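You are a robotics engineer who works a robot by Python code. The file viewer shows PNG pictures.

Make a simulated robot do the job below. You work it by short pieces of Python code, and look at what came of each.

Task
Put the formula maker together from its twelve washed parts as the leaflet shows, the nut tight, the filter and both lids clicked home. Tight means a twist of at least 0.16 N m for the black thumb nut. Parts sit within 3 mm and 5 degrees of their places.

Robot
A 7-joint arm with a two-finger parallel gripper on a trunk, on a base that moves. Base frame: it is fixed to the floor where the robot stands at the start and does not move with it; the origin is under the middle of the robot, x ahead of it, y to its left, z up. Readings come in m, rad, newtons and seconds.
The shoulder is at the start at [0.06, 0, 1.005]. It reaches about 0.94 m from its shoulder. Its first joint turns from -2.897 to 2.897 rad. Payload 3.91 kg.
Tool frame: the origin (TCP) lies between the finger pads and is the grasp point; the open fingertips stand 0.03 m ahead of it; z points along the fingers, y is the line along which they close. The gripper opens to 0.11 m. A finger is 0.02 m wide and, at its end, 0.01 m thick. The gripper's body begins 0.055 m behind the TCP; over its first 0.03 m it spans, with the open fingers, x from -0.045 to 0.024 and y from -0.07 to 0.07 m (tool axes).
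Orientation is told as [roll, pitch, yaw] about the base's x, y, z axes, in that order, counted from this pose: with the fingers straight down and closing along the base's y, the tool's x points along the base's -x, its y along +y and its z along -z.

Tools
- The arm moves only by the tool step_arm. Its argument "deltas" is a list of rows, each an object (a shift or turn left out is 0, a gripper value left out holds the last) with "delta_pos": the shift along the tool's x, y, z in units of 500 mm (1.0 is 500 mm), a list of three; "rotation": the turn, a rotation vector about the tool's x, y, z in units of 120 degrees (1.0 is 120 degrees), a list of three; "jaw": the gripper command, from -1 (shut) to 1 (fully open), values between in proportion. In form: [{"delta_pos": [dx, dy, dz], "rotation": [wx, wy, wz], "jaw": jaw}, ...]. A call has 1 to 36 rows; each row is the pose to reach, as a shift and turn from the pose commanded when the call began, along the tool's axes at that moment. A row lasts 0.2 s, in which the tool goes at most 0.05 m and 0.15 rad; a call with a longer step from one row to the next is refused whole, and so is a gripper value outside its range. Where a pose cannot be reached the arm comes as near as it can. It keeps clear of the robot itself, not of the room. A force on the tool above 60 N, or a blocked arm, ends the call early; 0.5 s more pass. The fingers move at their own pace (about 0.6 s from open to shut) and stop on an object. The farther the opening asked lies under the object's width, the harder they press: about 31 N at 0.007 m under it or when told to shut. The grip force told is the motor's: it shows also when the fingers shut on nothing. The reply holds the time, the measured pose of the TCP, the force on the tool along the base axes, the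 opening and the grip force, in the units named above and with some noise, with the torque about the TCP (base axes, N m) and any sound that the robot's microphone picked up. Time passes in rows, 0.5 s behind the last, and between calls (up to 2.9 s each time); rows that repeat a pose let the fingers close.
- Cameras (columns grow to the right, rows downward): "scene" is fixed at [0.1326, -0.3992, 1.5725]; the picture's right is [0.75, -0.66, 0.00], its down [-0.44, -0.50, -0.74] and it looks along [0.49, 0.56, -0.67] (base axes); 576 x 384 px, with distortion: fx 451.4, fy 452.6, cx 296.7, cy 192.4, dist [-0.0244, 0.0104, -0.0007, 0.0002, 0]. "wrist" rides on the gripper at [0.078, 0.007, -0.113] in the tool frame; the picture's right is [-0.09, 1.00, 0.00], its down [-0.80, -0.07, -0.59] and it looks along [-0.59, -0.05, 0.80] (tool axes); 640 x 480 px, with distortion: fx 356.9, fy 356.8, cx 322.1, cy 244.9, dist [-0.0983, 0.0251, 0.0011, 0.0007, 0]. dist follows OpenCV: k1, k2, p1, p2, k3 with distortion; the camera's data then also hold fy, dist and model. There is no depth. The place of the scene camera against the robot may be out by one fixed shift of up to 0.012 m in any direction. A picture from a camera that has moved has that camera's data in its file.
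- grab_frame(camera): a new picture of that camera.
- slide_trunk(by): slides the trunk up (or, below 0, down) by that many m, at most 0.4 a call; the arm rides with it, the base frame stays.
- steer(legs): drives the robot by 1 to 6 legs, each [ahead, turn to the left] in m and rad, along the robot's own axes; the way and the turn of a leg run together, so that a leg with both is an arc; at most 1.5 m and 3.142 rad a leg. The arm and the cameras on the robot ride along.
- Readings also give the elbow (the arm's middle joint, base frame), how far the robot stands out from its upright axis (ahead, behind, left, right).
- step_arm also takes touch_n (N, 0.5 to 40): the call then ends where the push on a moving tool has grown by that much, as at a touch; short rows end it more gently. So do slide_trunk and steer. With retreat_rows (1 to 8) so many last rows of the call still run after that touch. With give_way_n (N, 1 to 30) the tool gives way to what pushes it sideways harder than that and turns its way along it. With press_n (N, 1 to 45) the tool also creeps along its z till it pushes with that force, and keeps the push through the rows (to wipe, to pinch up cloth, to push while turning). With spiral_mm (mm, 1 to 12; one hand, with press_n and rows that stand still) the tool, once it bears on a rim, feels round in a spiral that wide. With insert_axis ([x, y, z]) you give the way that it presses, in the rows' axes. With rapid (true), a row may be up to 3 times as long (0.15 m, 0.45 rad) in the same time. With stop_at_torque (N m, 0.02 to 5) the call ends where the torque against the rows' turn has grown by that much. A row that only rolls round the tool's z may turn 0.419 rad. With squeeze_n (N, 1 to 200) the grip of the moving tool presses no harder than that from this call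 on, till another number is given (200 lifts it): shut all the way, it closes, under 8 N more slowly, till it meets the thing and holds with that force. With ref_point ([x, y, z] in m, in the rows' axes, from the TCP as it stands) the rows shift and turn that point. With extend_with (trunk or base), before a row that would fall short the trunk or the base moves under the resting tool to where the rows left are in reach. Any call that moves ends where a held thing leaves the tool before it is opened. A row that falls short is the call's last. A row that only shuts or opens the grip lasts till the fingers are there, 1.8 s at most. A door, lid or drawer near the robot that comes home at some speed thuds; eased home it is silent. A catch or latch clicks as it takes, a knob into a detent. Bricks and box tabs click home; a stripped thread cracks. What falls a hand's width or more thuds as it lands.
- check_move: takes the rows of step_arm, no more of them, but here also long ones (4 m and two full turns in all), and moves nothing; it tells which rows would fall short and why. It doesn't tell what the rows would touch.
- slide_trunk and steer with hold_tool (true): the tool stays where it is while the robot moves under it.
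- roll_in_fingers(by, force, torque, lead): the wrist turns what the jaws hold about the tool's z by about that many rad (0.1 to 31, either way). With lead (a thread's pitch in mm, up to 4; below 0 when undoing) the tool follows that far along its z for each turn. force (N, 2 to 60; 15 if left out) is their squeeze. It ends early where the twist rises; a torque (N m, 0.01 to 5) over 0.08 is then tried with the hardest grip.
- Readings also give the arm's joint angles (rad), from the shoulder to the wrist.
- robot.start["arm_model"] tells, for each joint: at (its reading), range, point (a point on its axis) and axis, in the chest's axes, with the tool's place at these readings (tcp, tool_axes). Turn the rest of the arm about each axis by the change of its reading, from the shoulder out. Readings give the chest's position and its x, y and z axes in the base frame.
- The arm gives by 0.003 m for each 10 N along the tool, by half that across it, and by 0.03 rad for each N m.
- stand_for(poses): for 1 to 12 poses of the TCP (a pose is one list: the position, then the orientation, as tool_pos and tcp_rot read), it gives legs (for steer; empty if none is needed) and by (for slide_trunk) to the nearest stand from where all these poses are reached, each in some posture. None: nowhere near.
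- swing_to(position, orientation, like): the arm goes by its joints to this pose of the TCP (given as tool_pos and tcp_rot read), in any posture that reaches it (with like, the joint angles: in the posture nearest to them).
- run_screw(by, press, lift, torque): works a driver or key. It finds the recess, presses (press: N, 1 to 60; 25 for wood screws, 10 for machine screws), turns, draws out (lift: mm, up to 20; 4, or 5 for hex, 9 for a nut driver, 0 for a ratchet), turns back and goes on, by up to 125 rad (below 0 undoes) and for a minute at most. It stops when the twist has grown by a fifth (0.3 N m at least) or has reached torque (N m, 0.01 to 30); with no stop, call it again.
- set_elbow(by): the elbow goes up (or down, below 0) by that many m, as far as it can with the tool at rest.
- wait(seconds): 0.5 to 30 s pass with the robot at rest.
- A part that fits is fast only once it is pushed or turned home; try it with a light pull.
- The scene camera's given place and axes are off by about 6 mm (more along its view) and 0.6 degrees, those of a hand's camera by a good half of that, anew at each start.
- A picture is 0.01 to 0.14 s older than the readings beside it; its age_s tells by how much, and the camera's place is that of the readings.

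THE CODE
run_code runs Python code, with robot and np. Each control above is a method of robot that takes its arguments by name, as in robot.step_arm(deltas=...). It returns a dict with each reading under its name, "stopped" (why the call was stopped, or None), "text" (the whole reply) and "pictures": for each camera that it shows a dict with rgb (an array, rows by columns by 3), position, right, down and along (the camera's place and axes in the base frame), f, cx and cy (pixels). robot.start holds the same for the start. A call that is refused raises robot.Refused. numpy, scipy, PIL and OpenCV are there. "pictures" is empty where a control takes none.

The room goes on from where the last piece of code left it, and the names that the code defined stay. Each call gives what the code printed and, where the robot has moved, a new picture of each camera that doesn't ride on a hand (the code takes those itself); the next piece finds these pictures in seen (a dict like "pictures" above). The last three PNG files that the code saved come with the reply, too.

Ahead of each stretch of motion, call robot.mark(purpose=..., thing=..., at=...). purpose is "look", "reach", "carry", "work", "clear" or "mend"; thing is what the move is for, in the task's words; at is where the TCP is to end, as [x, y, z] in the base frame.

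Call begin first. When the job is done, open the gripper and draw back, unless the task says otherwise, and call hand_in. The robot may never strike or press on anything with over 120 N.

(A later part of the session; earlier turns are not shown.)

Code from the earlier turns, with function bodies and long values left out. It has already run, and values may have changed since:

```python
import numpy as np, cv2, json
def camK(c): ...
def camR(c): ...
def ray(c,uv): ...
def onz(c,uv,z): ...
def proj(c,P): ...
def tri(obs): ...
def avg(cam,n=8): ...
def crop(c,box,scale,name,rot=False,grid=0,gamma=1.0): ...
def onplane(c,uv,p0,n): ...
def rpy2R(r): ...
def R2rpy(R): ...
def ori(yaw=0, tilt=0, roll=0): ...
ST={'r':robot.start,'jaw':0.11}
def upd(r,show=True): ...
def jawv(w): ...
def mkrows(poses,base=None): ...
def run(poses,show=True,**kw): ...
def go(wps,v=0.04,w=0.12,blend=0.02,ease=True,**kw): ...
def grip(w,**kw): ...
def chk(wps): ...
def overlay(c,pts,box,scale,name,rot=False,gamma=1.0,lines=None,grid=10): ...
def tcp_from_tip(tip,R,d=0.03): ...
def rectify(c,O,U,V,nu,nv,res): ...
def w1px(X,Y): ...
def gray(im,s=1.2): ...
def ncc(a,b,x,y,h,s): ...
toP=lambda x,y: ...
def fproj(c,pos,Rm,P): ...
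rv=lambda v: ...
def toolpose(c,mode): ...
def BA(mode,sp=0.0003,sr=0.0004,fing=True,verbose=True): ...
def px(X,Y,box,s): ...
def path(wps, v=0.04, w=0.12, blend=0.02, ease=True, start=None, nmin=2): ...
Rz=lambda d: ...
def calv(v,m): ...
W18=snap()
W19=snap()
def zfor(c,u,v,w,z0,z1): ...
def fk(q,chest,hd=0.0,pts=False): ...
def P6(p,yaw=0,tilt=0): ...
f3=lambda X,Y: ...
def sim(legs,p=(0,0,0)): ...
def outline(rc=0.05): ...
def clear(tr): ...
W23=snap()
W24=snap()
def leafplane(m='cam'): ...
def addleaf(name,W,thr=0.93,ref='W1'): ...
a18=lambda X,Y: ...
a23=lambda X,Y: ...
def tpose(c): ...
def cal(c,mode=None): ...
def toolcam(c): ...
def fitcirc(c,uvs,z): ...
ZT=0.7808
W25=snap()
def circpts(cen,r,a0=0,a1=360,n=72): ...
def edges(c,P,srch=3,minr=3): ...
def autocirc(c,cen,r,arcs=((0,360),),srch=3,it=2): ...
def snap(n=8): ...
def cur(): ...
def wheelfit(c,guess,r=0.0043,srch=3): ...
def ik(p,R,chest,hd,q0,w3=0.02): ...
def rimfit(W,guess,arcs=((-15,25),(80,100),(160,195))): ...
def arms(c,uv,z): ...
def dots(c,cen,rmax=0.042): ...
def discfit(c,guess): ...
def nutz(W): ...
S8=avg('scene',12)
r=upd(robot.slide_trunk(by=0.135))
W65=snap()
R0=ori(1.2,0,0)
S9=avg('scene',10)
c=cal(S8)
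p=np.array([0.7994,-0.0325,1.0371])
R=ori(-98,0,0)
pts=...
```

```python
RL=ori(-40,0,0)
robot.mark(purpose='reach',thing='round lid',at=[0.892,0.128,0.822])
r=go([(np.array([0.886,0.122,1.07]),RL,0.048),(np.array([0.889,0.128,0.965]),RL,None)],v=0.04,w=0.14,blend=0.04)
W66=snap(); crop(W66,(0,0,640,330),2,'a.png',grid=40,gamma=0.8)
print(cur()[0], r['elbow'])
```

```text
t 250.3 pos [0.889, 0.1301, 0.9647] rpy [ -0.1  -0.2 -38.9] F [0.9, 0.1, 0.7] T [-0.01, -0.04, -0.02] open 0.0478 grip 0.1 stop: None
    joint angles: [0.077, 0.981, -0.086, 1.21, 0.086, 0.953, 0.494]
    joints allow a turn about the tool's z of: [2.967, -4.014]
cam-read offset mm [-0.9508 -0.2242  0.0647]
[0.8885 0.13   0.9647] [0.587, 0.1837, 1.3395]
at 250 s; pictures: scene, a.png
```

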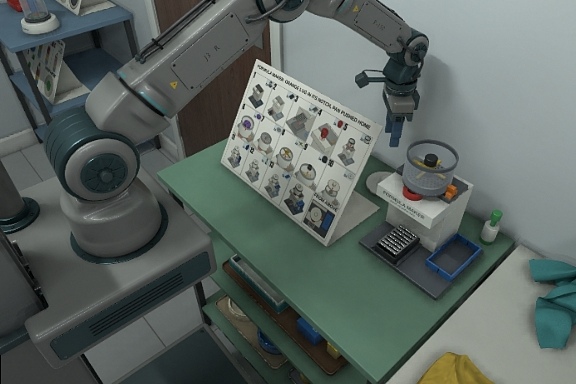

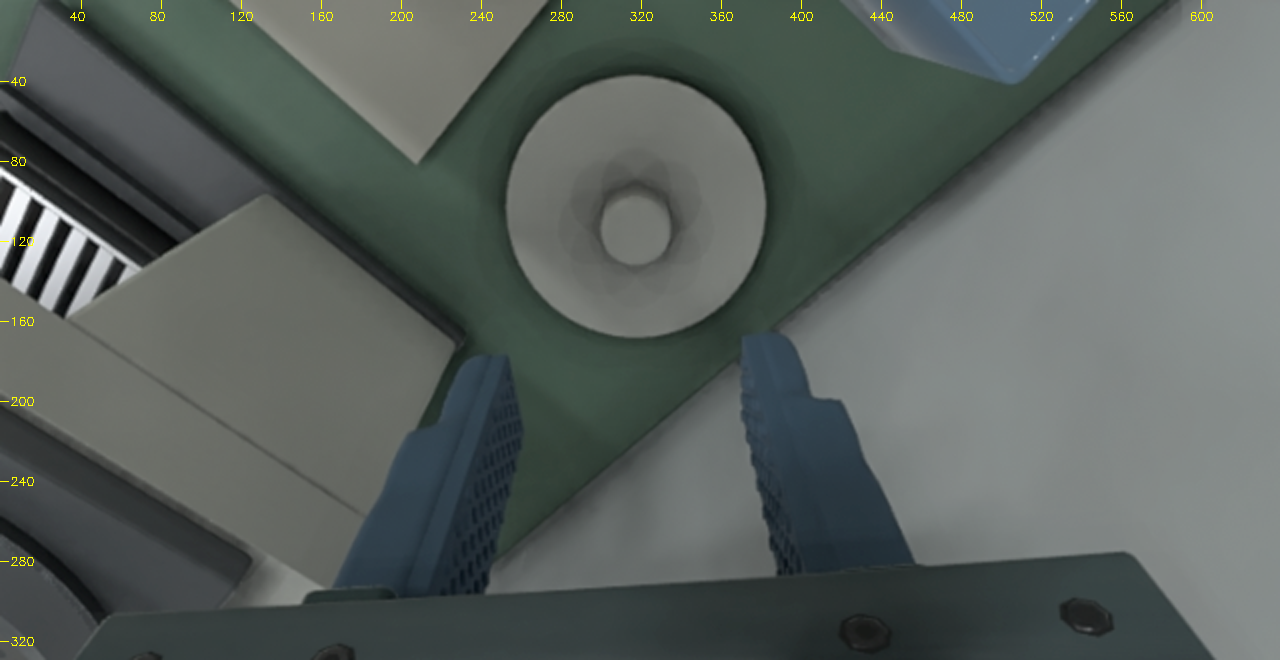

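```python
c=cal(W66)
for z in [0.787,0.789,0.791,0.793]:
    cen,r_,sd,E=autocirc(c,np.array([*onz(c,(318,103),z)[:2],z]),0.052); print('plate',z,cen,r_,sd)
for z in [0.802,0.806,0.810,0.814]:
    ck,rk,sd,E=autocirc(c,np.array([*onz(c,(318,114.5),z)[:2],z]),0.0135); print('knob',z,ck,rk,sd)
c19=cal(W19)
print(tri([(c,(317.7,114.7)),(c19,(365.5,49))]))
overlay(c,None,(240,20,400,180),6,'a.png',lines=[circpts(cen,r_,0,360,60),circpts(ck,rk,0,360,40)])
print('wall',[onz(c,u,ZT) for u in [(250,280),(380,168),(480,83),(580,3)]])
crop(W66,(400,0,580,70),6,'b.png',grid=10,gamma=0.8)
```

```text
plate 0.787 [0.8922 0.1276 0.787 ] 0.05201877037947461 0.0006898061799524119
plate 0.789 [0.8918 0.128  0.789 ] 0.051719335411807545 0.0006896411421748723
plate 0.791 [0.8914 0.1288 0.791 ] 0.05167844847688627 0.0005608222044032404
plate 0.793 [0.8908 0.1292 0.793 ] 0.05133552758611381 0.0006089866791444686
knob 0.802 [0.8936 0.126  0.802 ] 0.013067934381950514 0.00012645555932085163
knob 0.806 [0.8928 0.1269 0.806 ] 0.012873734764042582 0.00013541307670248337
knob 0.81 [0.8919 0.1277 0.81  ] 0.012691114479243006 0.00013330251295483108
knob 0.814 [0.8911 0.1286 0.814 ] 0.0124885000718636 0.00012390763519083646
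(array([0.8925, 0.1272, 0.8047]), [0.5, 0.5])
wall [array([ 0.9777, -0.0574,  0.7808]), array([0.97  , 0.13  , 0.7808]), array([0.9658, 0.2338, 0.7808]), array([0.9651, 0.3179, 0.7808])]
at 250 s; pictures: a.png, b.png
```

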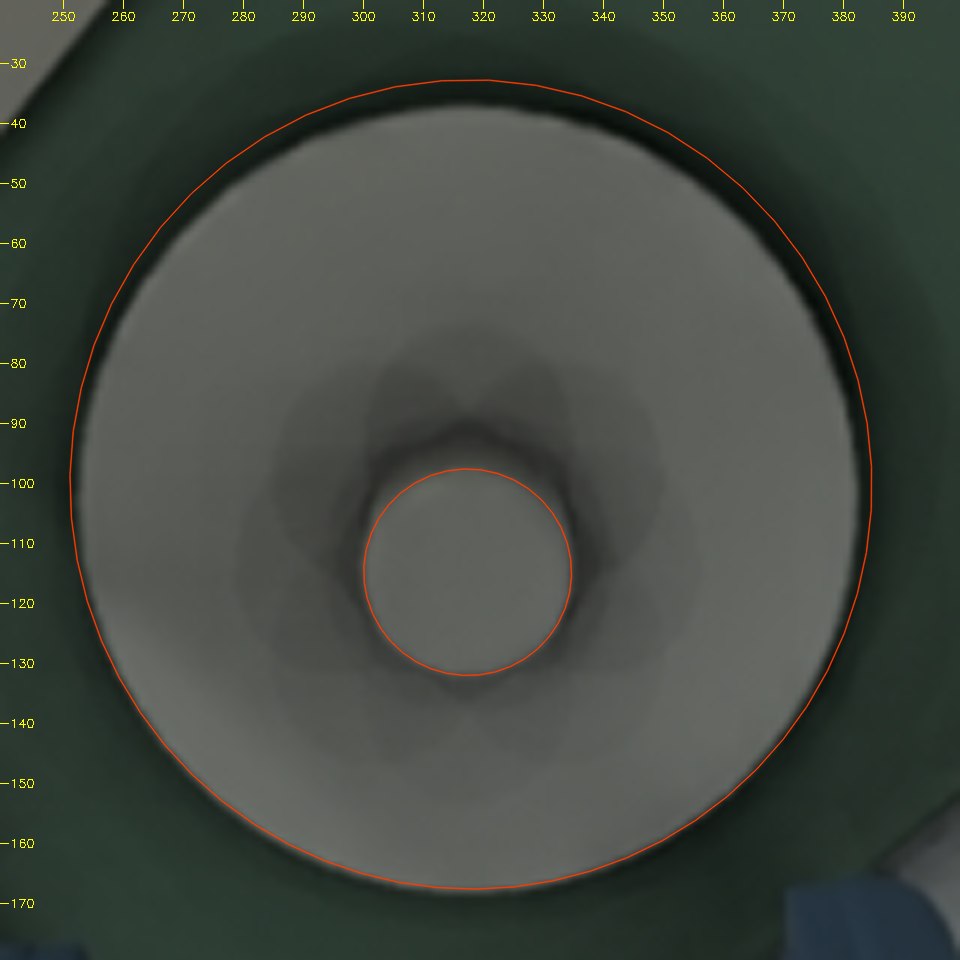

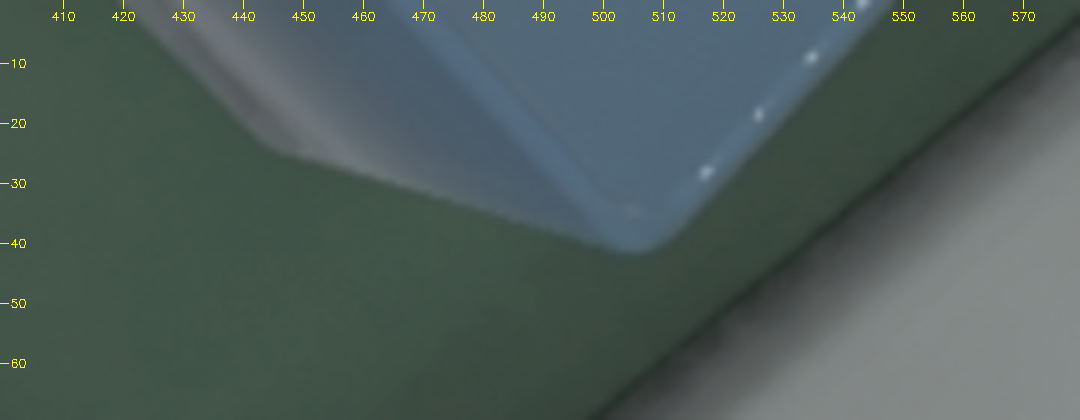

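```python
U=[(252.8,101),(382.4,101),(317,37),(319,168.3)]
for z in [0.785,0.788,0.791,0.794]:
    a,b,_=fitcirc(c,U,z); print(z,a,b, autocirc(c,a,b,srch=2)[:3])
# forearm vs leaflet top at the grasp
q0=np.array(ST['r']['joint_angles']) if 'joint_angles' in ST['r'] else None
print(ST['r'].keys())
```

```text
0.785 [0.8935 0.1262 0.785 ] 0.05155673838424208 (array([0.8936, 0.1261, 0.785 ]), np.float64(0.05146248208609473), np.float64(9.377474392940327e-05))
0.788 [0.8929 0.1268 0.788 ] 0.05102010997842556 (array([0.893 , 0.1267, 0.788 ]), np.float64(0.050926834747126205), np.float64(9.279868933559886e-05))
0.791 [0.8923 0.1274 0.791 ] 0.05048348157259566 (array([0.8924, 0.1273, 0.791 ]), np.float64(0.0503911874081511), np.float64(9.182263474180815e-05))
0.794 [0.8917 0.128  0.794 ] 0.049946853166779756 (array([0.8918, 0.1279, 0.794 ]), np.float64(0.04985554006919816), np.float64(9.084658014801028e-05))
dict_keys(['stopped', 'text', 't', 'tool_pos', 'tcp_rot', 'ft_force', 'ft_torque', 'opening', 'grasp_force', 'joint angles', 'elbow', "joints allow a turn about the tool's z of", 'trunk travel left (down, up)', 'robot x, y, heading', 'stands out', 'chest position', 'chest axes', 'pictures'])
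at 250 s; pictures: none, as the robot has not moved
```

```python
LID=np.array([0.8926,0.1271,0.790])
r=ST['r']; q=np.array(r['joint angles']); ch=np.array(r['chest position']); hd=r['robot x, y, heading'][2]
def arm_clear(p,R,q0,seg,ch=None,hd=None):
    ch=np.array(ST['r']['chest position']) if ch is None else ch; hd=ST['r']['robot x, y, heading'][2] if hd is None else hd
    qq,e=ik(p,R,ch,hd,q0); P=fk(qq,ch,hd,True)[2]
    A=np.vstack([np.linspace(P[3],P[4],10),np.linspace(P[4],P[5],30)]); B=np.linspace(seg[0],seg[1],60)
    D=np.linalg.norm(A[:,None]-B[None],axis=2); return np.round(qq,2),round(e,4),round(D.min(),3),P[3].round(3),P[5].round(3)
LT=(np.array([0.7775,0.081,1.044]),np.array([0.768,0.498,1.047]))
print(arm_clear(np.r_[LID[:2],0.8205],RL,q,LT))
r=go([(np.r_[LID[:2],0.848],RL,None)],v=0.025)
W67=snap(); crop(W67,(200,60,440,260),4,'a.png',grid=20,gamma=0.8); print(cur()[0])
c=cal(W67); print(autocirc(c,np.r_[LID[:2],0.805],0.013)[:3])
```

```text
(array([ 0.13,  1.26, -0.  ,  1.09,  0.  ,  0.8 ,  0.54]), np.float64(0.0), np.float64(0.068), array([0.618, 0.166, 1.243]), array([0.893, 0.127, 1.026]))
t 252.1 pos [0.8939, 0.1243, 0.848] rpy [  0.1  -0.1 -39.1] F [0.2, 0.2, -0.3] T [0.0, -0.03, 0.0] open 0.0478 grip 0.1 stop: None
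    joint angles: [0.091, 1.201, -0.077, 1.122, 0.098, 0.82, 0.483]
    joints allow a turn about the tool's z of: [2.967, -4.014]
cam-read offset mm [-1.6148  1.0474  1.0472]
[0.8931 0.1248 0.8485]
(array([0.8927, 0.1263, 0.805 ]), np.float64(0.013186624496564209), np.float64(0.00011283218017049358))
at 252 s; pictures: scene, a.png
```

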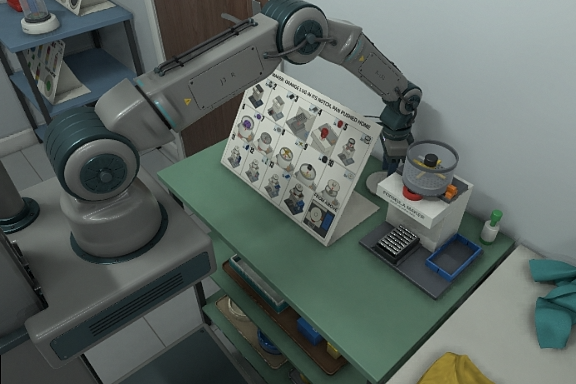

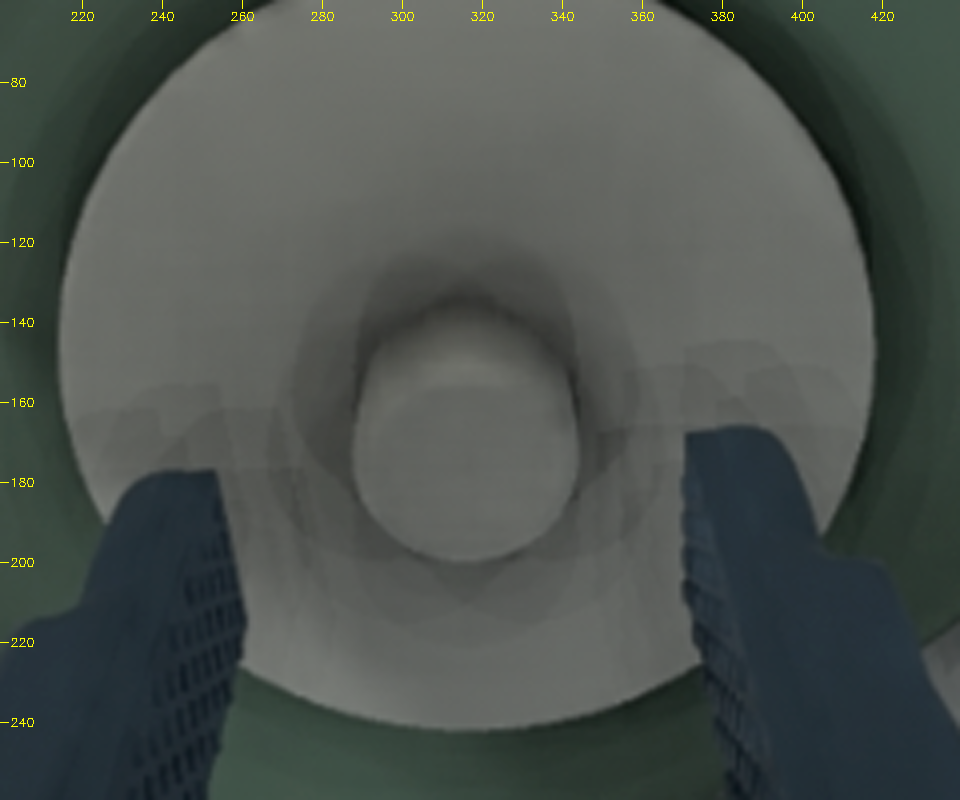

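```python
a,b,_=fitcirc(c,[(214,146),(418,146),(318,242)],0.790); cen,r_,sd,E=autocirc(c,a,b,arcs=((0,360),),srch=2); print(a,b,cen,r_,sd)
Rn=cur()[1]
r=go([(np.array([0.8927,0.1266,0.838]),ori(-39.1),None),(np.array([0.8927,0.1266,0.8203]),None,None)],v=0.008,touch_n=4)
W68=snap(); crop(W68,(200,100,440,300),4,'a.png',grid=20,gamma=0.8); print(cur()[0])
```

```text
[0.892  0.1268 0.79  ] 0.05068264493146583 [0.892 0.127 0.79 ] 0.050797625190269154 0.000121143130609706
t 253.8 pos [0.8925, 0.1276, 0.8216] rpy [ -0.1   0.3 -38.8] F [-0.2, -0.8, 2.1] T [-0.01, -0.01, 0.03] open 0.0478 grip 0.0 stop: None
    joint angles: [0.093, 1.255, -0.073, 1.093, 0.101, 0.803, 0.483]
    joints allow a turn about the tool's z of: [2.967, -4.014]
cam-read offset mm [-1.1105 -0.6484 -0.0943]
[0.8919 0.1273 0.8216]
at 254 s; pictures: scene, a.png
```

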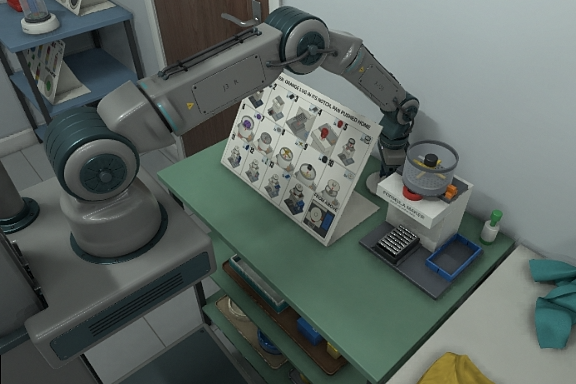

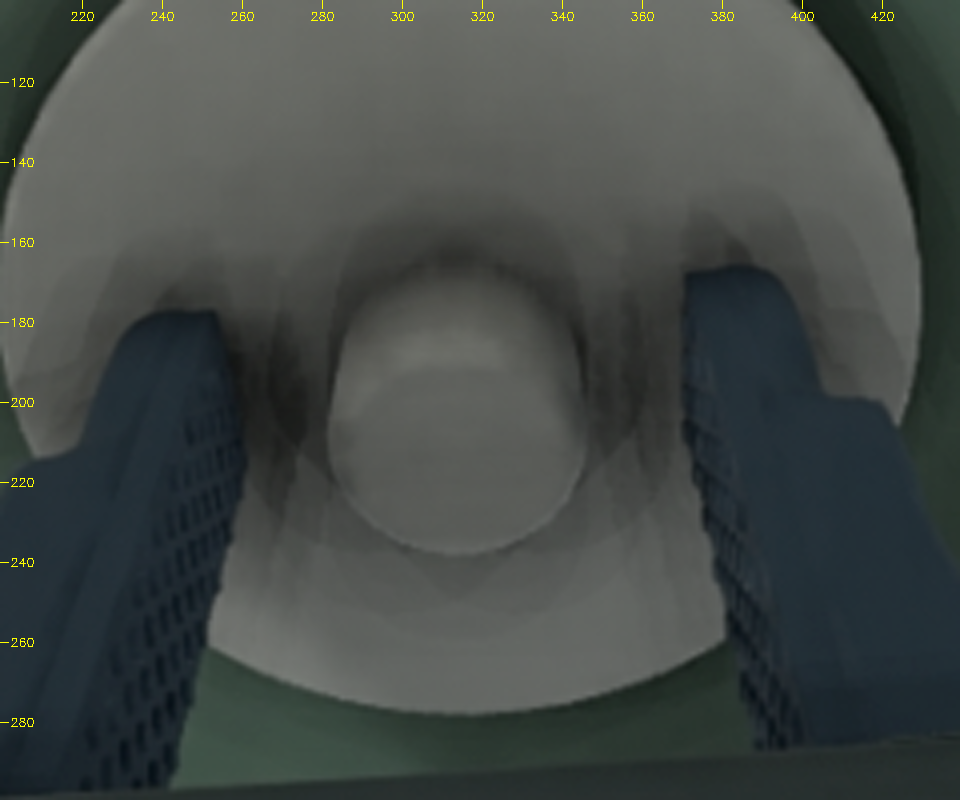

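```python
r=grip(0.0,squeeze_n=30)
W69=snap(); crop(W69,(180,40,460,300),4,'a.png',grid=20,gamma=0.8); print(cur()[0])
def lidfit(W,zoff,guess=None):
    c=cal(W); tp,tR=tpose(W)
    # fit in tool frame
    t=toolcam(W); return t
```

```text
t 254.4 pos [0.8927, 0.1276, 0.8218] rpy [ -0.1   0.2 -38.8] F [0.3, 0.0, 2.3] T [0.07, 0.08, 0.03] open 0.0244 grip 30.6 stop: None
    mean force: [0.2, -0.03, 3.22]
    joint angles: [0.091, 1.253, -0.073, 1.094, 0.101, 0.801, 0.483]
    joints allow a turn about the tool's z of: [2.967, -4.014]
cam-read offset mm [-1.1555 -0.6137 -0.0858]
[0.8921 0.1273 0.8218]
at 254 s; pictures: scene, a.png
```

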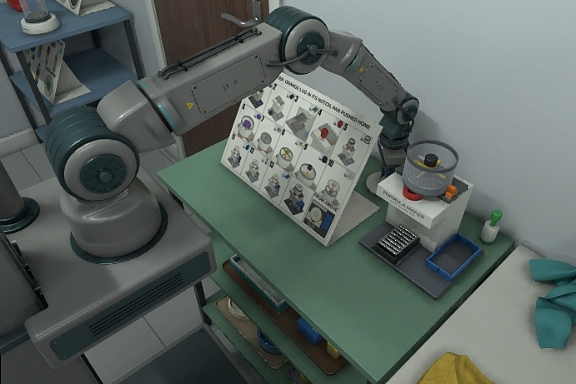

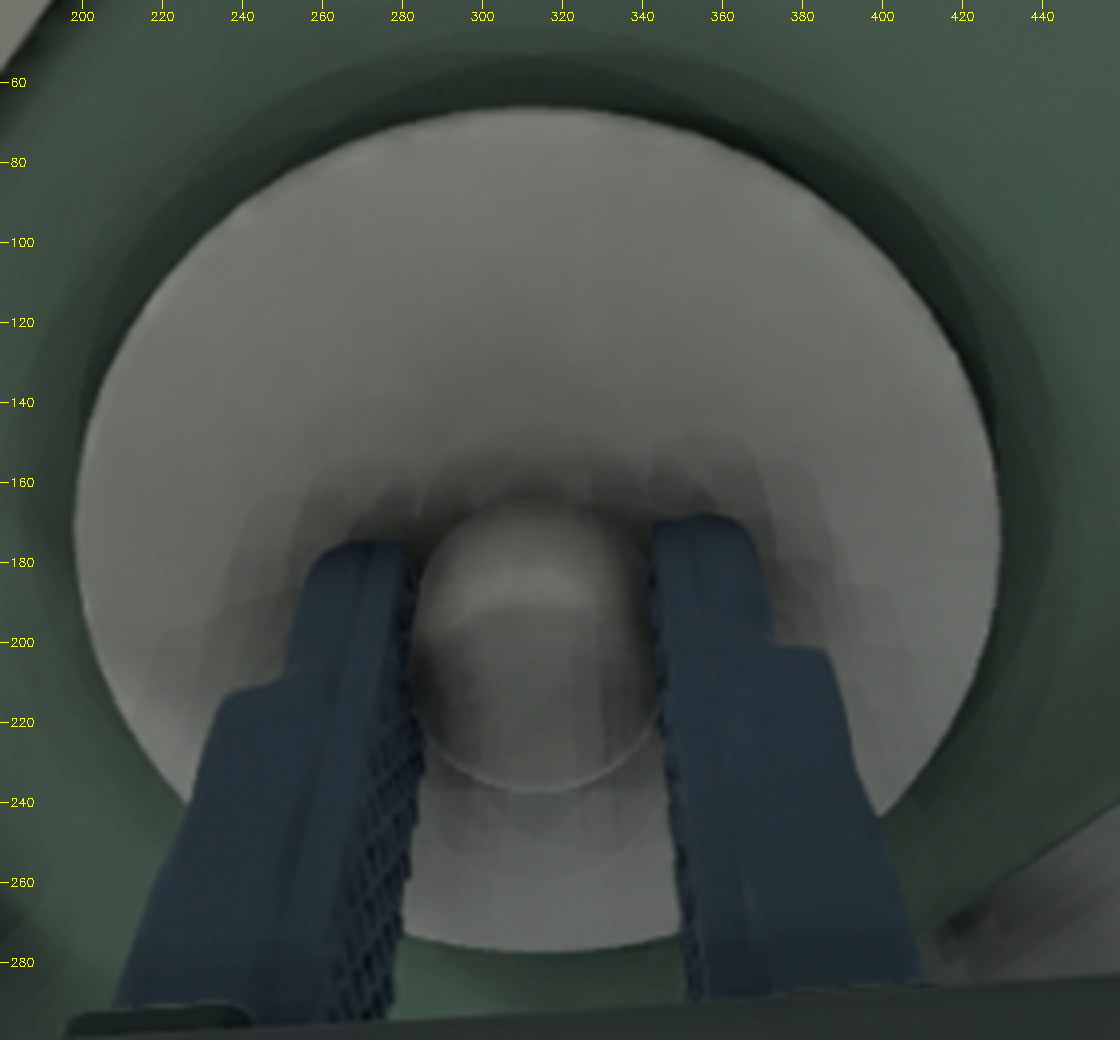

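```python
c=cal(W69); tp,tR=cur()
for z in [0.790,0.792]:
    a,b,_=fitcirc(c,[(198,171),(429.5,174),(314,66.3),(318,277.3)],z); cen,r_,sd,E=autocirc(c,a,b,arcs=((30,250),(305,335)),srch=2); print(z,cen,r_,sd,'tool',tR.T@(cen-tp))
c=cal(W65); print('tub',autocirc(c,np.array([0.8001,-0.0342,1.0254]),0.051,arcs=((180,360),),srch=2)[:3], autocirc(c,np.array([0.8001,-0.0342,1.0254]),0.047,arcs=((0,180),),srch=2)[:3])
overlay(c,None,(230,10,400,190),5,'a.png',lines=[circpts(np.array([0.8001,-0.0342,1.0254]),0.051),circpts(np.array([0.8001,-0.0342,1.0254]),0.047)])
TUB=np.array([0.8001,-0.0342,1.0254])
robot.mark(purpose='carry',thing='round lid',at=[0.8001,-0.0342,1.06])
r=go([(np.array([0.8921,0.1273,0.86]),tR,None,0.02),(np.array([0.890,0.1273,1.105]),None,None),(np.array([0.8001,-0.0342,1.105]),None,None),(np.array([0.8001,-0.0342,1.084]),None,None,0.015)],v=0.04,blend=0.035)
W70=snap(); crop(W70,(140,0,500,300),3,'b.png',grid=20,gamma=0.8); print(cur()[0])
```

```text
0.79 [0.8924 0.127  0.79  ] 0.05091513740174625 0.00017382950466515205 tool [-0.0005 -0.      0.0318]
0.792 [0.8917 0.1278 0.792 ] 0.050191484683990165 0.00017135888001603604 tool [0.0005 0.0001 0.0298]
tub (array([ 0.8001, -0.0353,  1.0254]), np.float64(0.05087381912102468), np.float64(0.0002860638327395581)) (array([ 0.8003, -0.0342,  1.0254]), np.float64(0.04620937735677011), np.float64(0.0003185152492174063))
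t 258.3 pos [0.7989, -0.0351, 1.0818] rpy [ -0.1   0.3 -38.8] F [0.5, -0.8, -0.7] T [0.0, 0.0, 0.03] open 0.0244 grip 30.7 stop: None
    joint angles: [0.346, 0.723, -0.119, 1.349, 0.091, 1.08, 0.19]
    joints allow a turn about the tool's z of: [3.316, -3.84]
cam-read offset mm [-0.445   1.4449  1.8399]
[ 0.7987 -0.0344  1.0827]
at 258 s; pictures: scene, a.png, b.png
```

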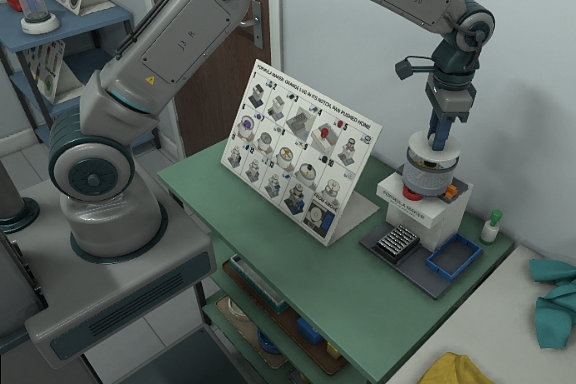

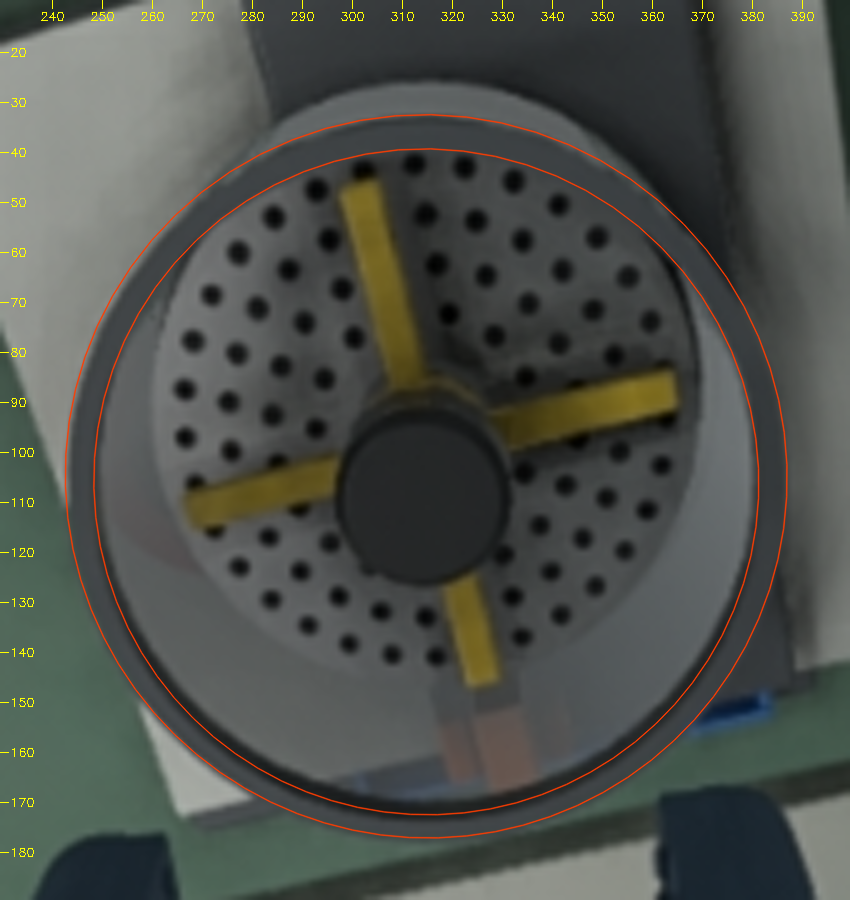

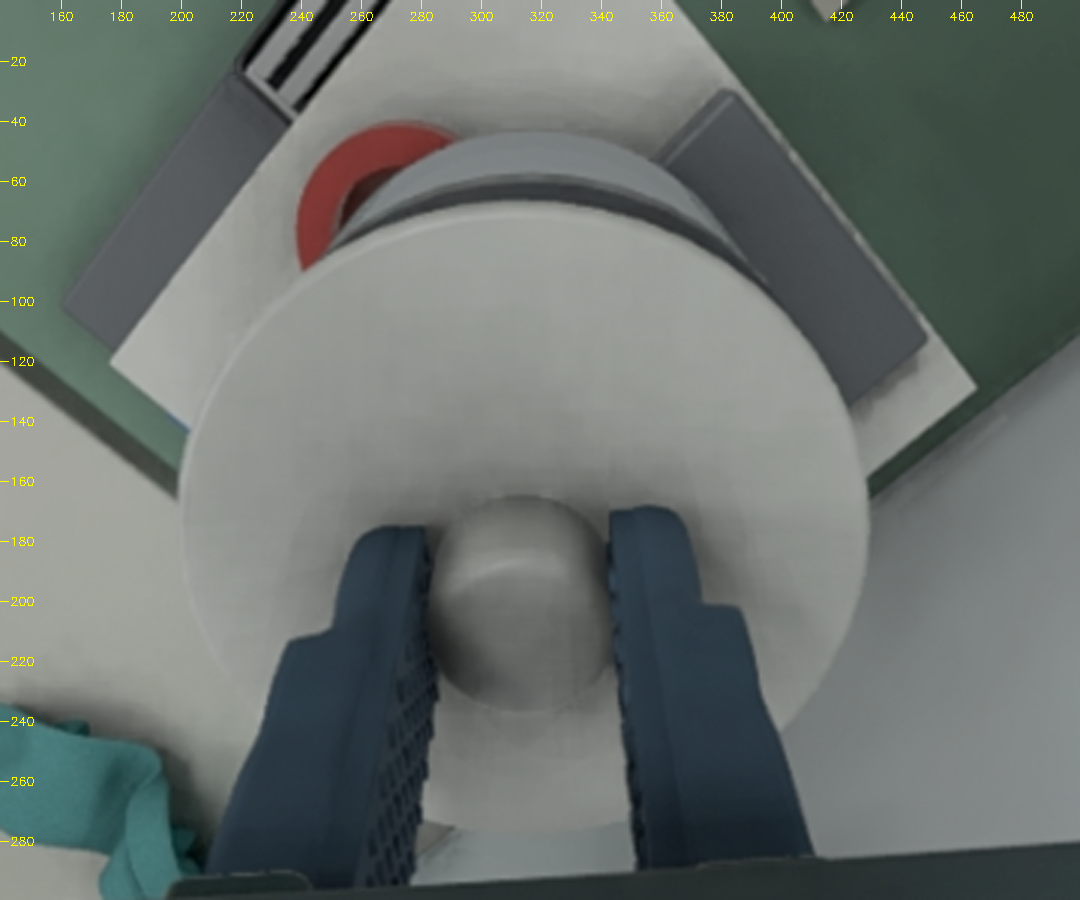

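```python
c=cal(W70); tp,tR=cur()
lc=tp+tR@np.array([0,0,0.031])
overlay(c,None,(220,25,420,125),6,'a.png',lines=[circpts(TUB,0.051),circpts(lc,0.0506),circpts(np.r_[TUB[:2],0.9565+0.001],0.050)])
S10=avg('scene',16); s=cal(S10)
overlay(s,None,(395,115,475,205),11,'b.png',lines=[circpts(TUB,0.051),circpts(lc,0.0506)])
print(lc)
E=edges(c,circpts(TUB,0.051,141-38,141+38,30),3); 
Q=np.array([onz(c,u,1.0254)[:2] for u in E])-TUB[:2]; print(np.c_[np.degrees(np.arctan2(Q[:,1],Q[:,0])).round(0),(np.linalg.norm(Q,axis=1)*1000).round(1)].T)
```

```text
[ 0.7985 -0.0343  1.0517]
[[103.  106.  108.  111.  113.  116.  119.  121.  124.  127.  129.  132.
  134.  137.  140.  142.  145.  148.  150.  153.  155.  158.  161.  163.
  171.  174.  176.  179. ]
 [ 50.7  50.7  50.9  50.9  51.   51.1  51.2  51.2  50.1  51.2  51.3  51.3
   51.2  50.1  51.3  51.3  50.2  51.2  51.2  51.1  51.1  51.   51.   50.3
   49.9  50.1  50.4  50.6]]
at 258 s; pictures: a.png, b.png
```

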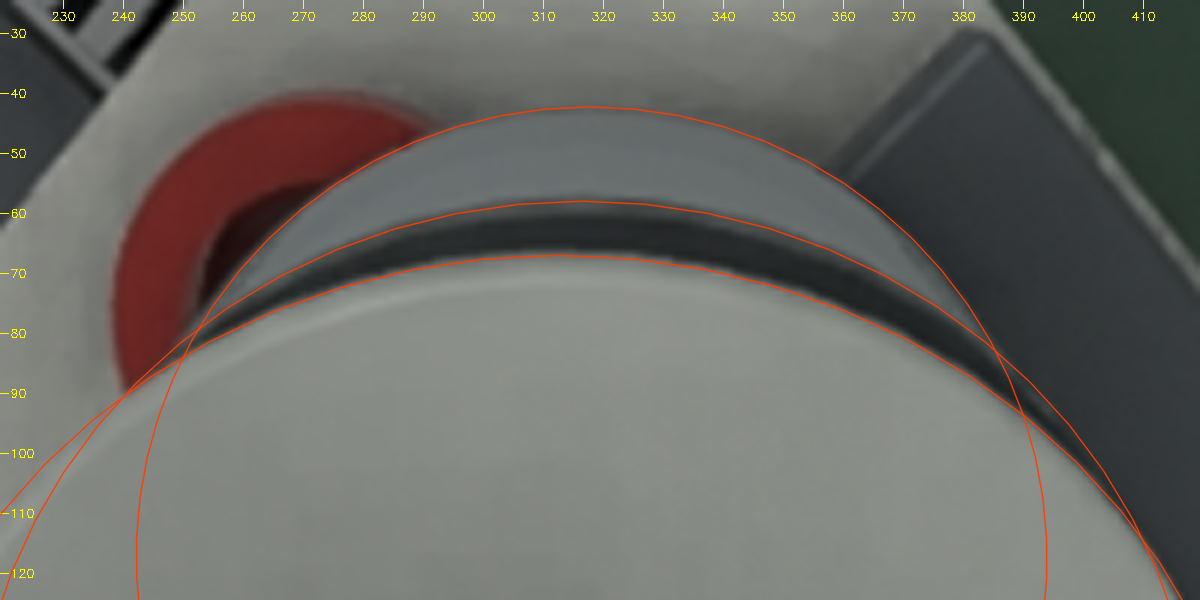

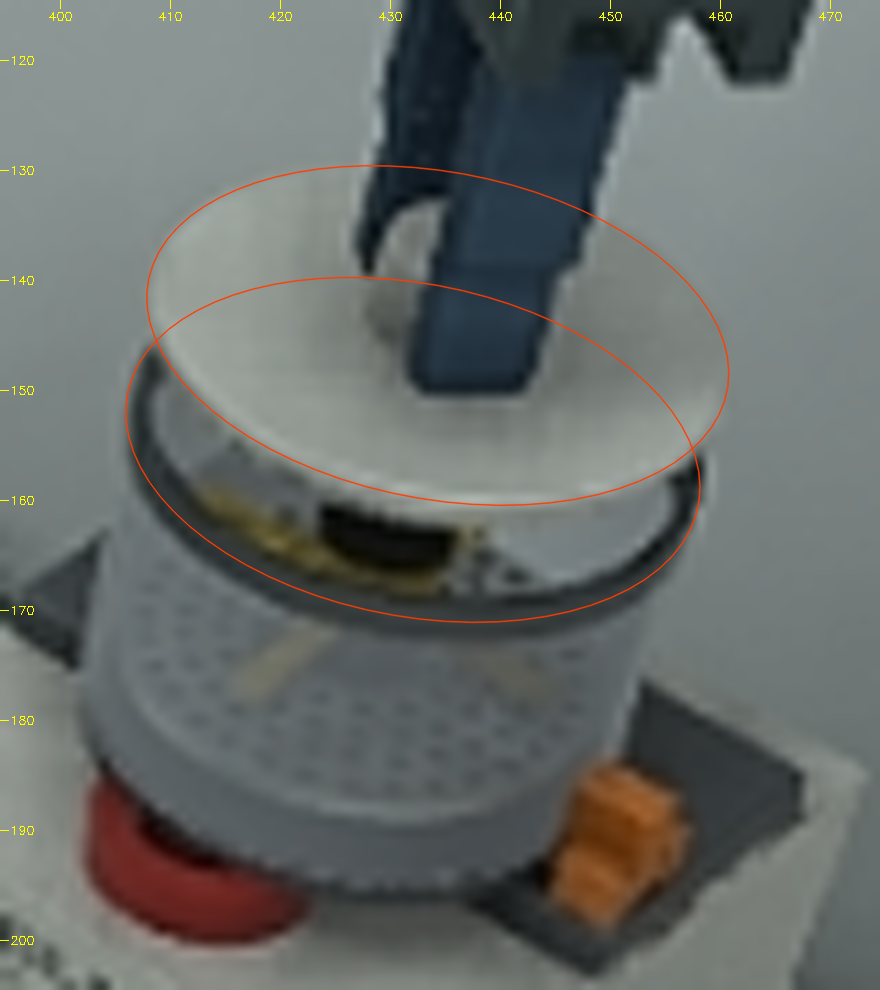

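```python
r=go([(np.array([0.8003,-0.0344,1.074]),tR,None),(np.array([0.8003,-0.0344,1.054]),None,None)],v=0.004,touch_n=3,blend=0.003)
W71=snap(); print(cur()[0])
c=cal(W71); tp,tR2=cur(); lc=tp+tR2@np.array([0,0,0.031])
overlay(c,None,(180,25,460,225),4,'a.png',lines=[circpts(TUB,0.051),circpts(lc,0.0506)])
S11=avg('scene',16); s=cal(S11)
crop(s,(395,115,475,205),11,'b.png')
```

```text
t 260.5 pos [0.8012, -0.0341, 1.0622] rpy [ -0.1   0.3 -38.8] F [-0.9, 0.1, 1.8] T [-0.02, -0.01, -0.01] open 0.0244 grip 30.9 stop: stopped in row 9: the force on the tool changed by as much as was asked; the commanded pose now lies on the row's line, as far along as the tool got
    joint angles: [0.346, 0.749, -0.117, 1.361, 0.094, 1.04, 0.19]
    joints allow a turn about the tool's z of: [3.316, -3.84]
    stopped in row 9: the force on the tool changed by as much as was asked; the commanded pose now lies on the row's line, as far along as the tool got
cam-read offset mm [-1.542  -0.2866  0.7049]
[ 0.8004 -0.0342  1.0626]
at 260 s; pictures: scene, a.png, b.png
```

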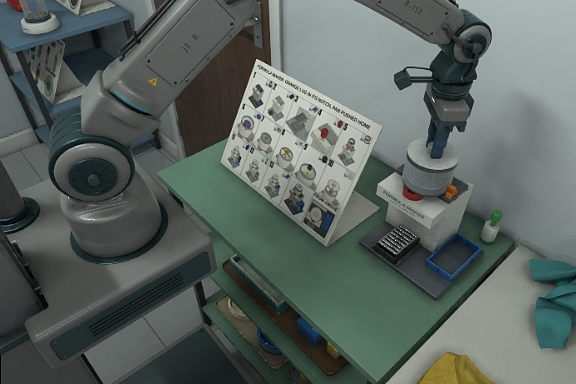

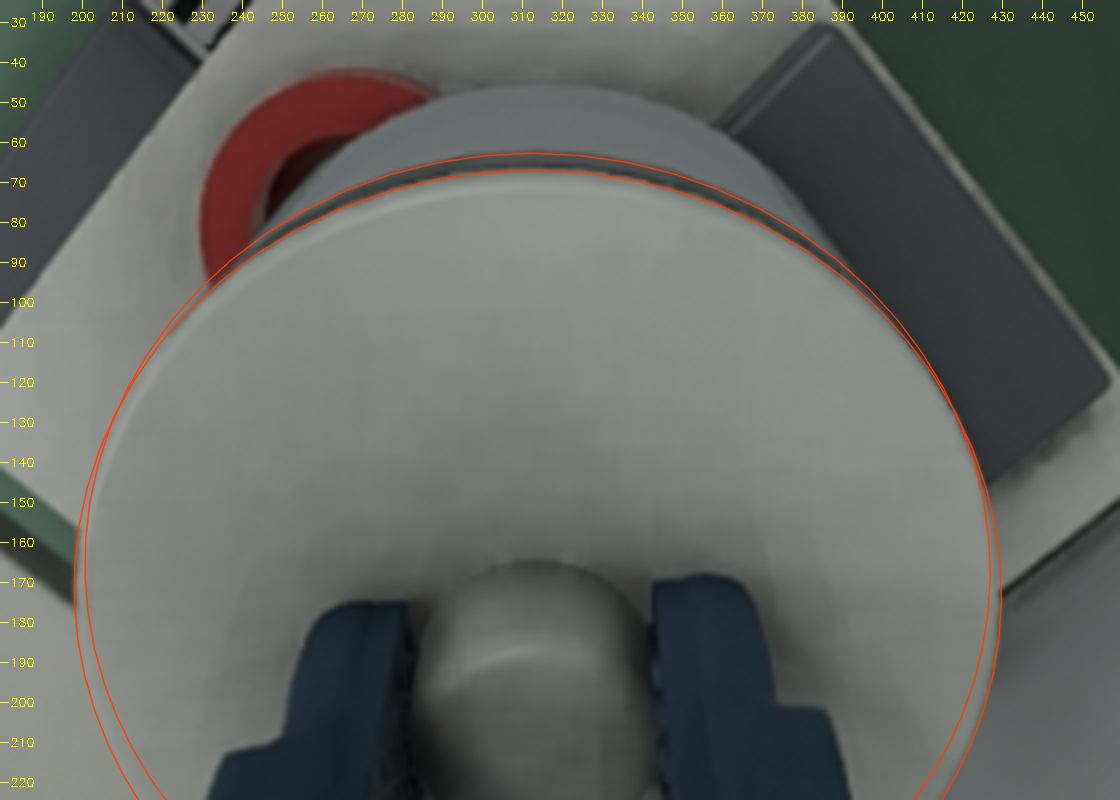

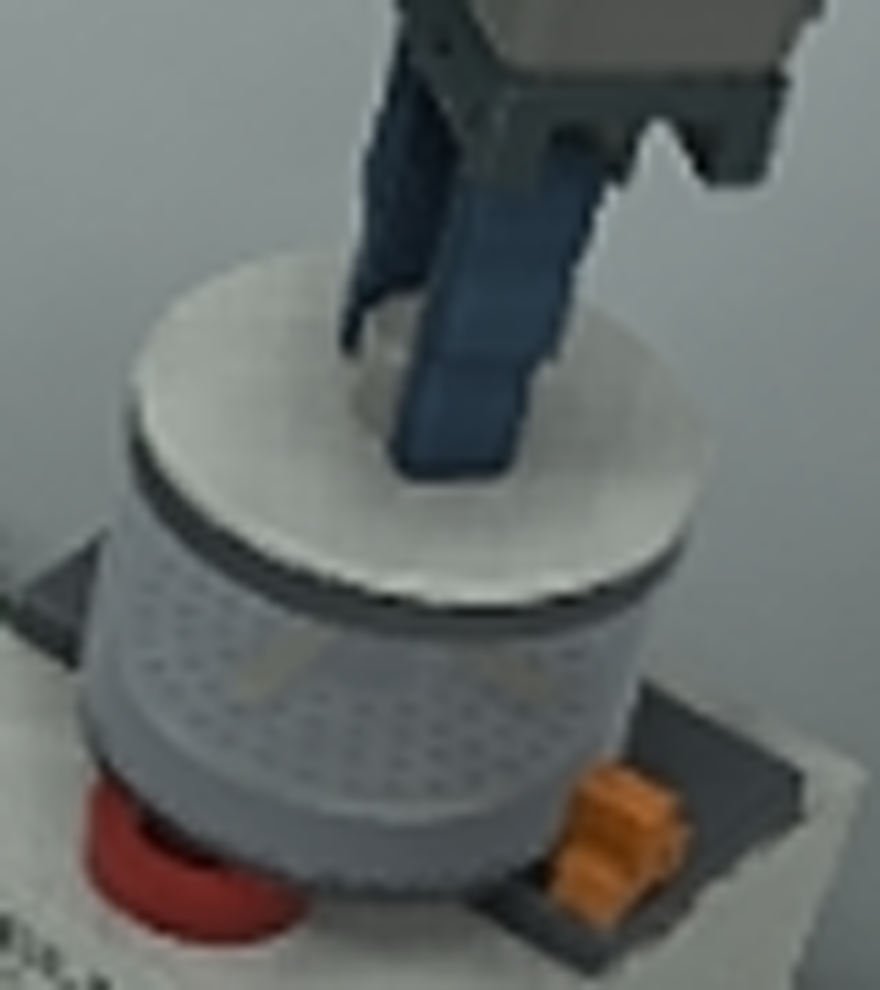

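```python
robot.mark(purpose='work',thing='round lid',at=[0.8003,-0.0343,1.059])
r=upd(robot.step_arm(deltas=[{} for _ in range(6)],press_n=20))
print(r['text'])
W72=snap(); print(cur()[0])
S12=avg('scene',16); crop(S12,(395,115,475,205),11,'b.png')
```

```text
t 261.8 pos [0.8003, -0.0345, 1.061] rpy [  0.1  -0.1 -39. ] F [-0.9, 1.1, 19.3] T [0.0, 0.16, -0.04] open 0.0244 grip 31.1 stop: None
    mean force: [-0.27, 0.24, 14.65]
    joint angles: [0.346, 0.754, -0.117, 1.361, 0.094, 1.033, 0.19]
    joints allow a turn about the tool's z of: [3.316, -3.84]
    heard: snap
t: 261.8
tool_pos: [0.8003, -0.0345, 1.061]
tcp_rot: [0.002, -0.001, -0.68]
ft_force: [-0.9, 1.1, 19.3]
mean force: [-0.27, 0.24, 14.65]
ft_torque: [0.0, 0.16, -0.04]
opening: 0.0244
grasp_force: 31.1
joint angles: [0.346, 0.754, -0.117, 1.361, 0.094, 1.033, 0.19]
elbow: [0.5202, 0.1125, 1.4122]
joints allow a turn about the tool's z of: [3.316, -3.84]
trunk travel left (down, up): [-0.606, 0.004]
robot x, y, heading: [0.1915, 0.2162, -0.011]
stands out: [0.669, 0.25, 0.258, 0.304]
chest position: [0.1898, 0.2174, 1.1619]
chest axes: [[0.9999, -0.011, 0.0014], [0.011, 0.9999, -0.0006], [-0.0014, 0.0007, 1.0]]
heard: snap
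cam-read offset mm [-0.2405  0.9526  1.0874]
[ 0.8002 -0.034   1.0615]
at 262 s; pictures: scene, b.png
```

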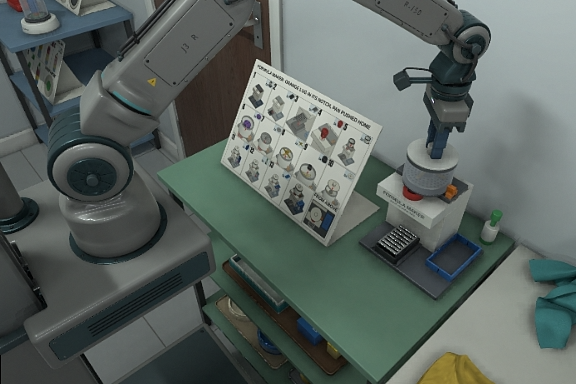

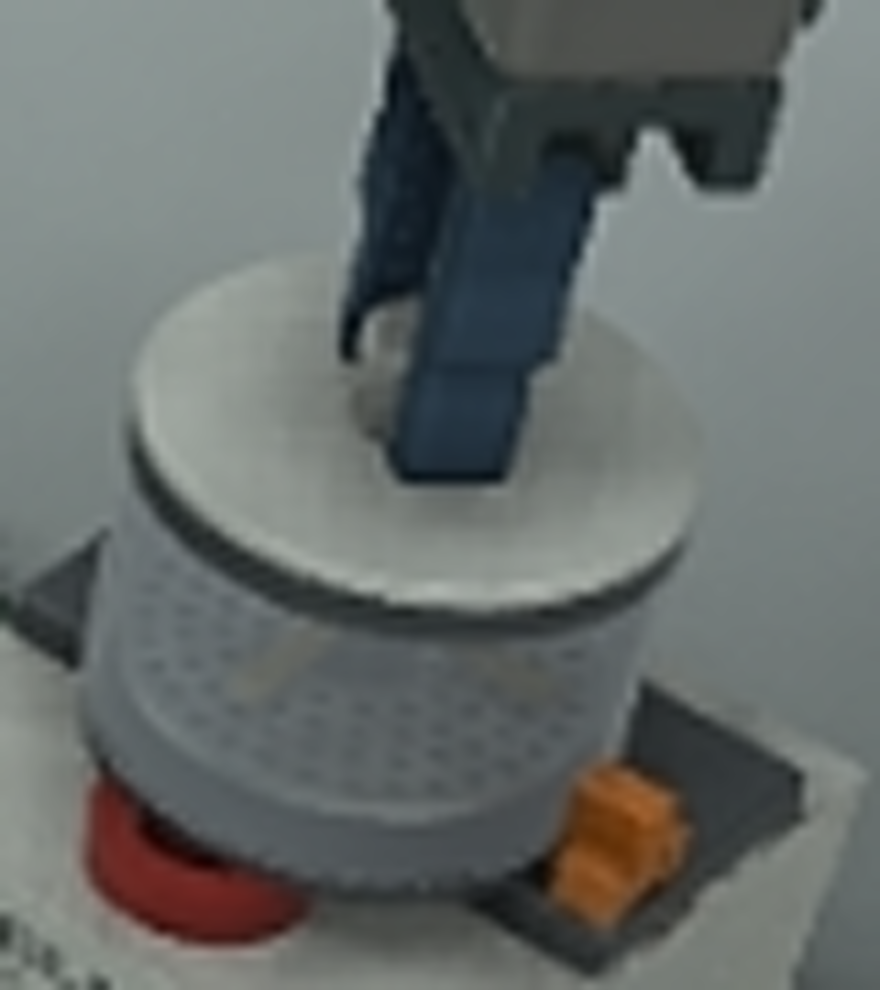

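```python
rows=[{'delta_pos':[0,0,-dz/0.5]} for dz in (0.003,0.0055,0.007,0.007,0.007)]
r=upd(robot.step_arm(deltas=rows))
W73=snap(); print(cur()[0])
```

```text
t 262.9 pos [0.8004, -0.0346, 1.061] rpy [  0.1  -0.1 -39. ] F [-0.1, 1.0, 6.4] T [-0.03, -0.03, -0.01] open 0.0244 grip 31.3 stop: None
    mean force: [-0.85, -0.06, 5.88]
    joint angles: [0.346, 0.75, -0.117, 1.365, 0.094, 1.033, 0.19]
    joints allow a turn about the tool's z of: [3.316, -3.84]
cam-read offset mm [-0.3272  1.0789  1.1309]
[ 0.8002 -0.0341  1.0616]
at 263 s; pictures: scene
```

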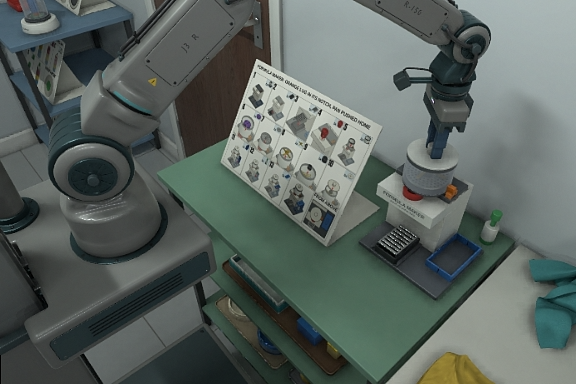

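```python
rows=[{'delta_pos':[0,0,-dz/0.5]} for dz in (0.0025,0.0045,0.0045,0.0045)]
r=upd(robot.step_arm(deltas=rows))
W74=snap(); print(cur()[0])
S13=avg('scene',16); crop(S13,(395,115,475,205),11,'b.png')
```

```text
t 263.8 pos [0.8011, -0.0339, 1.0631] rpy [ -0.1   0.3 -38.9] F [-0.1, -0.3, -1.6] T [-0.02, -0.01, -0.04] open 0.0244 grip 30.4 stop: None
    mean force: [0.3, -0.19, -2.52]
    joint angles: [0.346, 0.749, -0.117, 1.361, 0.094, 1.042, 0.19]
    joints allow a turn about the tool's z of: [3.316, -3.84]
cam-read offset mm [-0.6755 -0.1336 -0.5337]
[ 0.8008 -0.034   1.0628]
at 264 s; pictures: scene, b.png
```

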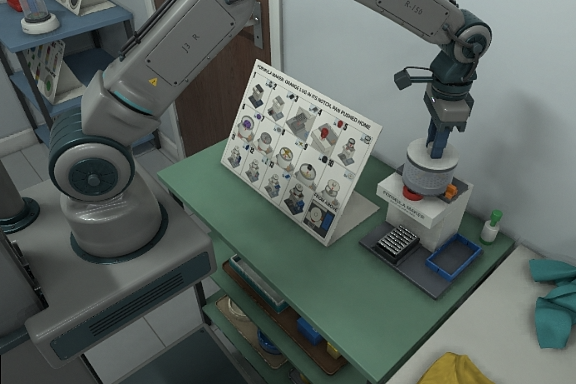

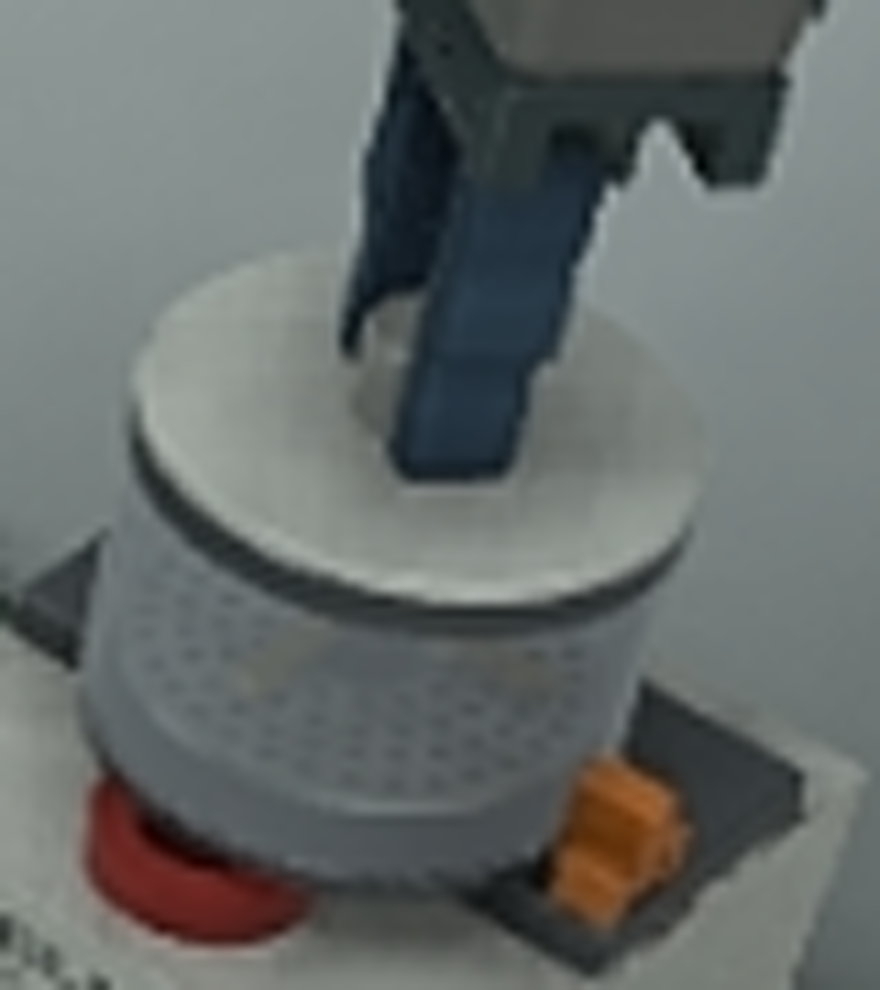

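```python
crop(W18,(410,110,500,225),9,'a.png',grid=10,gamma=0.8)
crop(W19,(395,45,520,150),8,'b.png',grid=10,gamma=0.8)
crop(W24,(50,215,180,275),8,'c.png',grid=10,gamma=0.8)
T0=np.array([0.88,0.28,0.83])
for k in range(0,75):
    w=globals().get('W%d'%k)
    if w is None: continue
    c=cal(w); 
    if (T0-c['position'])@c['along']>0.05:
        uv=proj(c,T0)[0]
        if -30<uv[0]<670 and -30<uv[1]<300: print(k,uv.round(0),np.round(c['position'],2))
```

```text
1 [340. 208.] [0.39 0.2  1.12]
6 [661. 294.] [ 0.56 -0.03  0.91]
14 [667. 264.] [ 0.58 -0.03  0.92]
18 [463. 169.] [ 0.68 -0.12  1.17]
19 [441.  98.] [ 0.68 -0.12  1.33]
23 [350. 286.] [0.6  0.27 1.27]
24 [120. 216.] [0.66 0.57 1.23]
28 [643. 149.] [ 0.66 -0.03  1.1 ]
29 [664. 176.] [ 0.66 -0.03  1.06]
30 [662. 175.] [ 0.65 -0.03  1.06]
at 264 s; pictures: a.png, b.png, c.png
```

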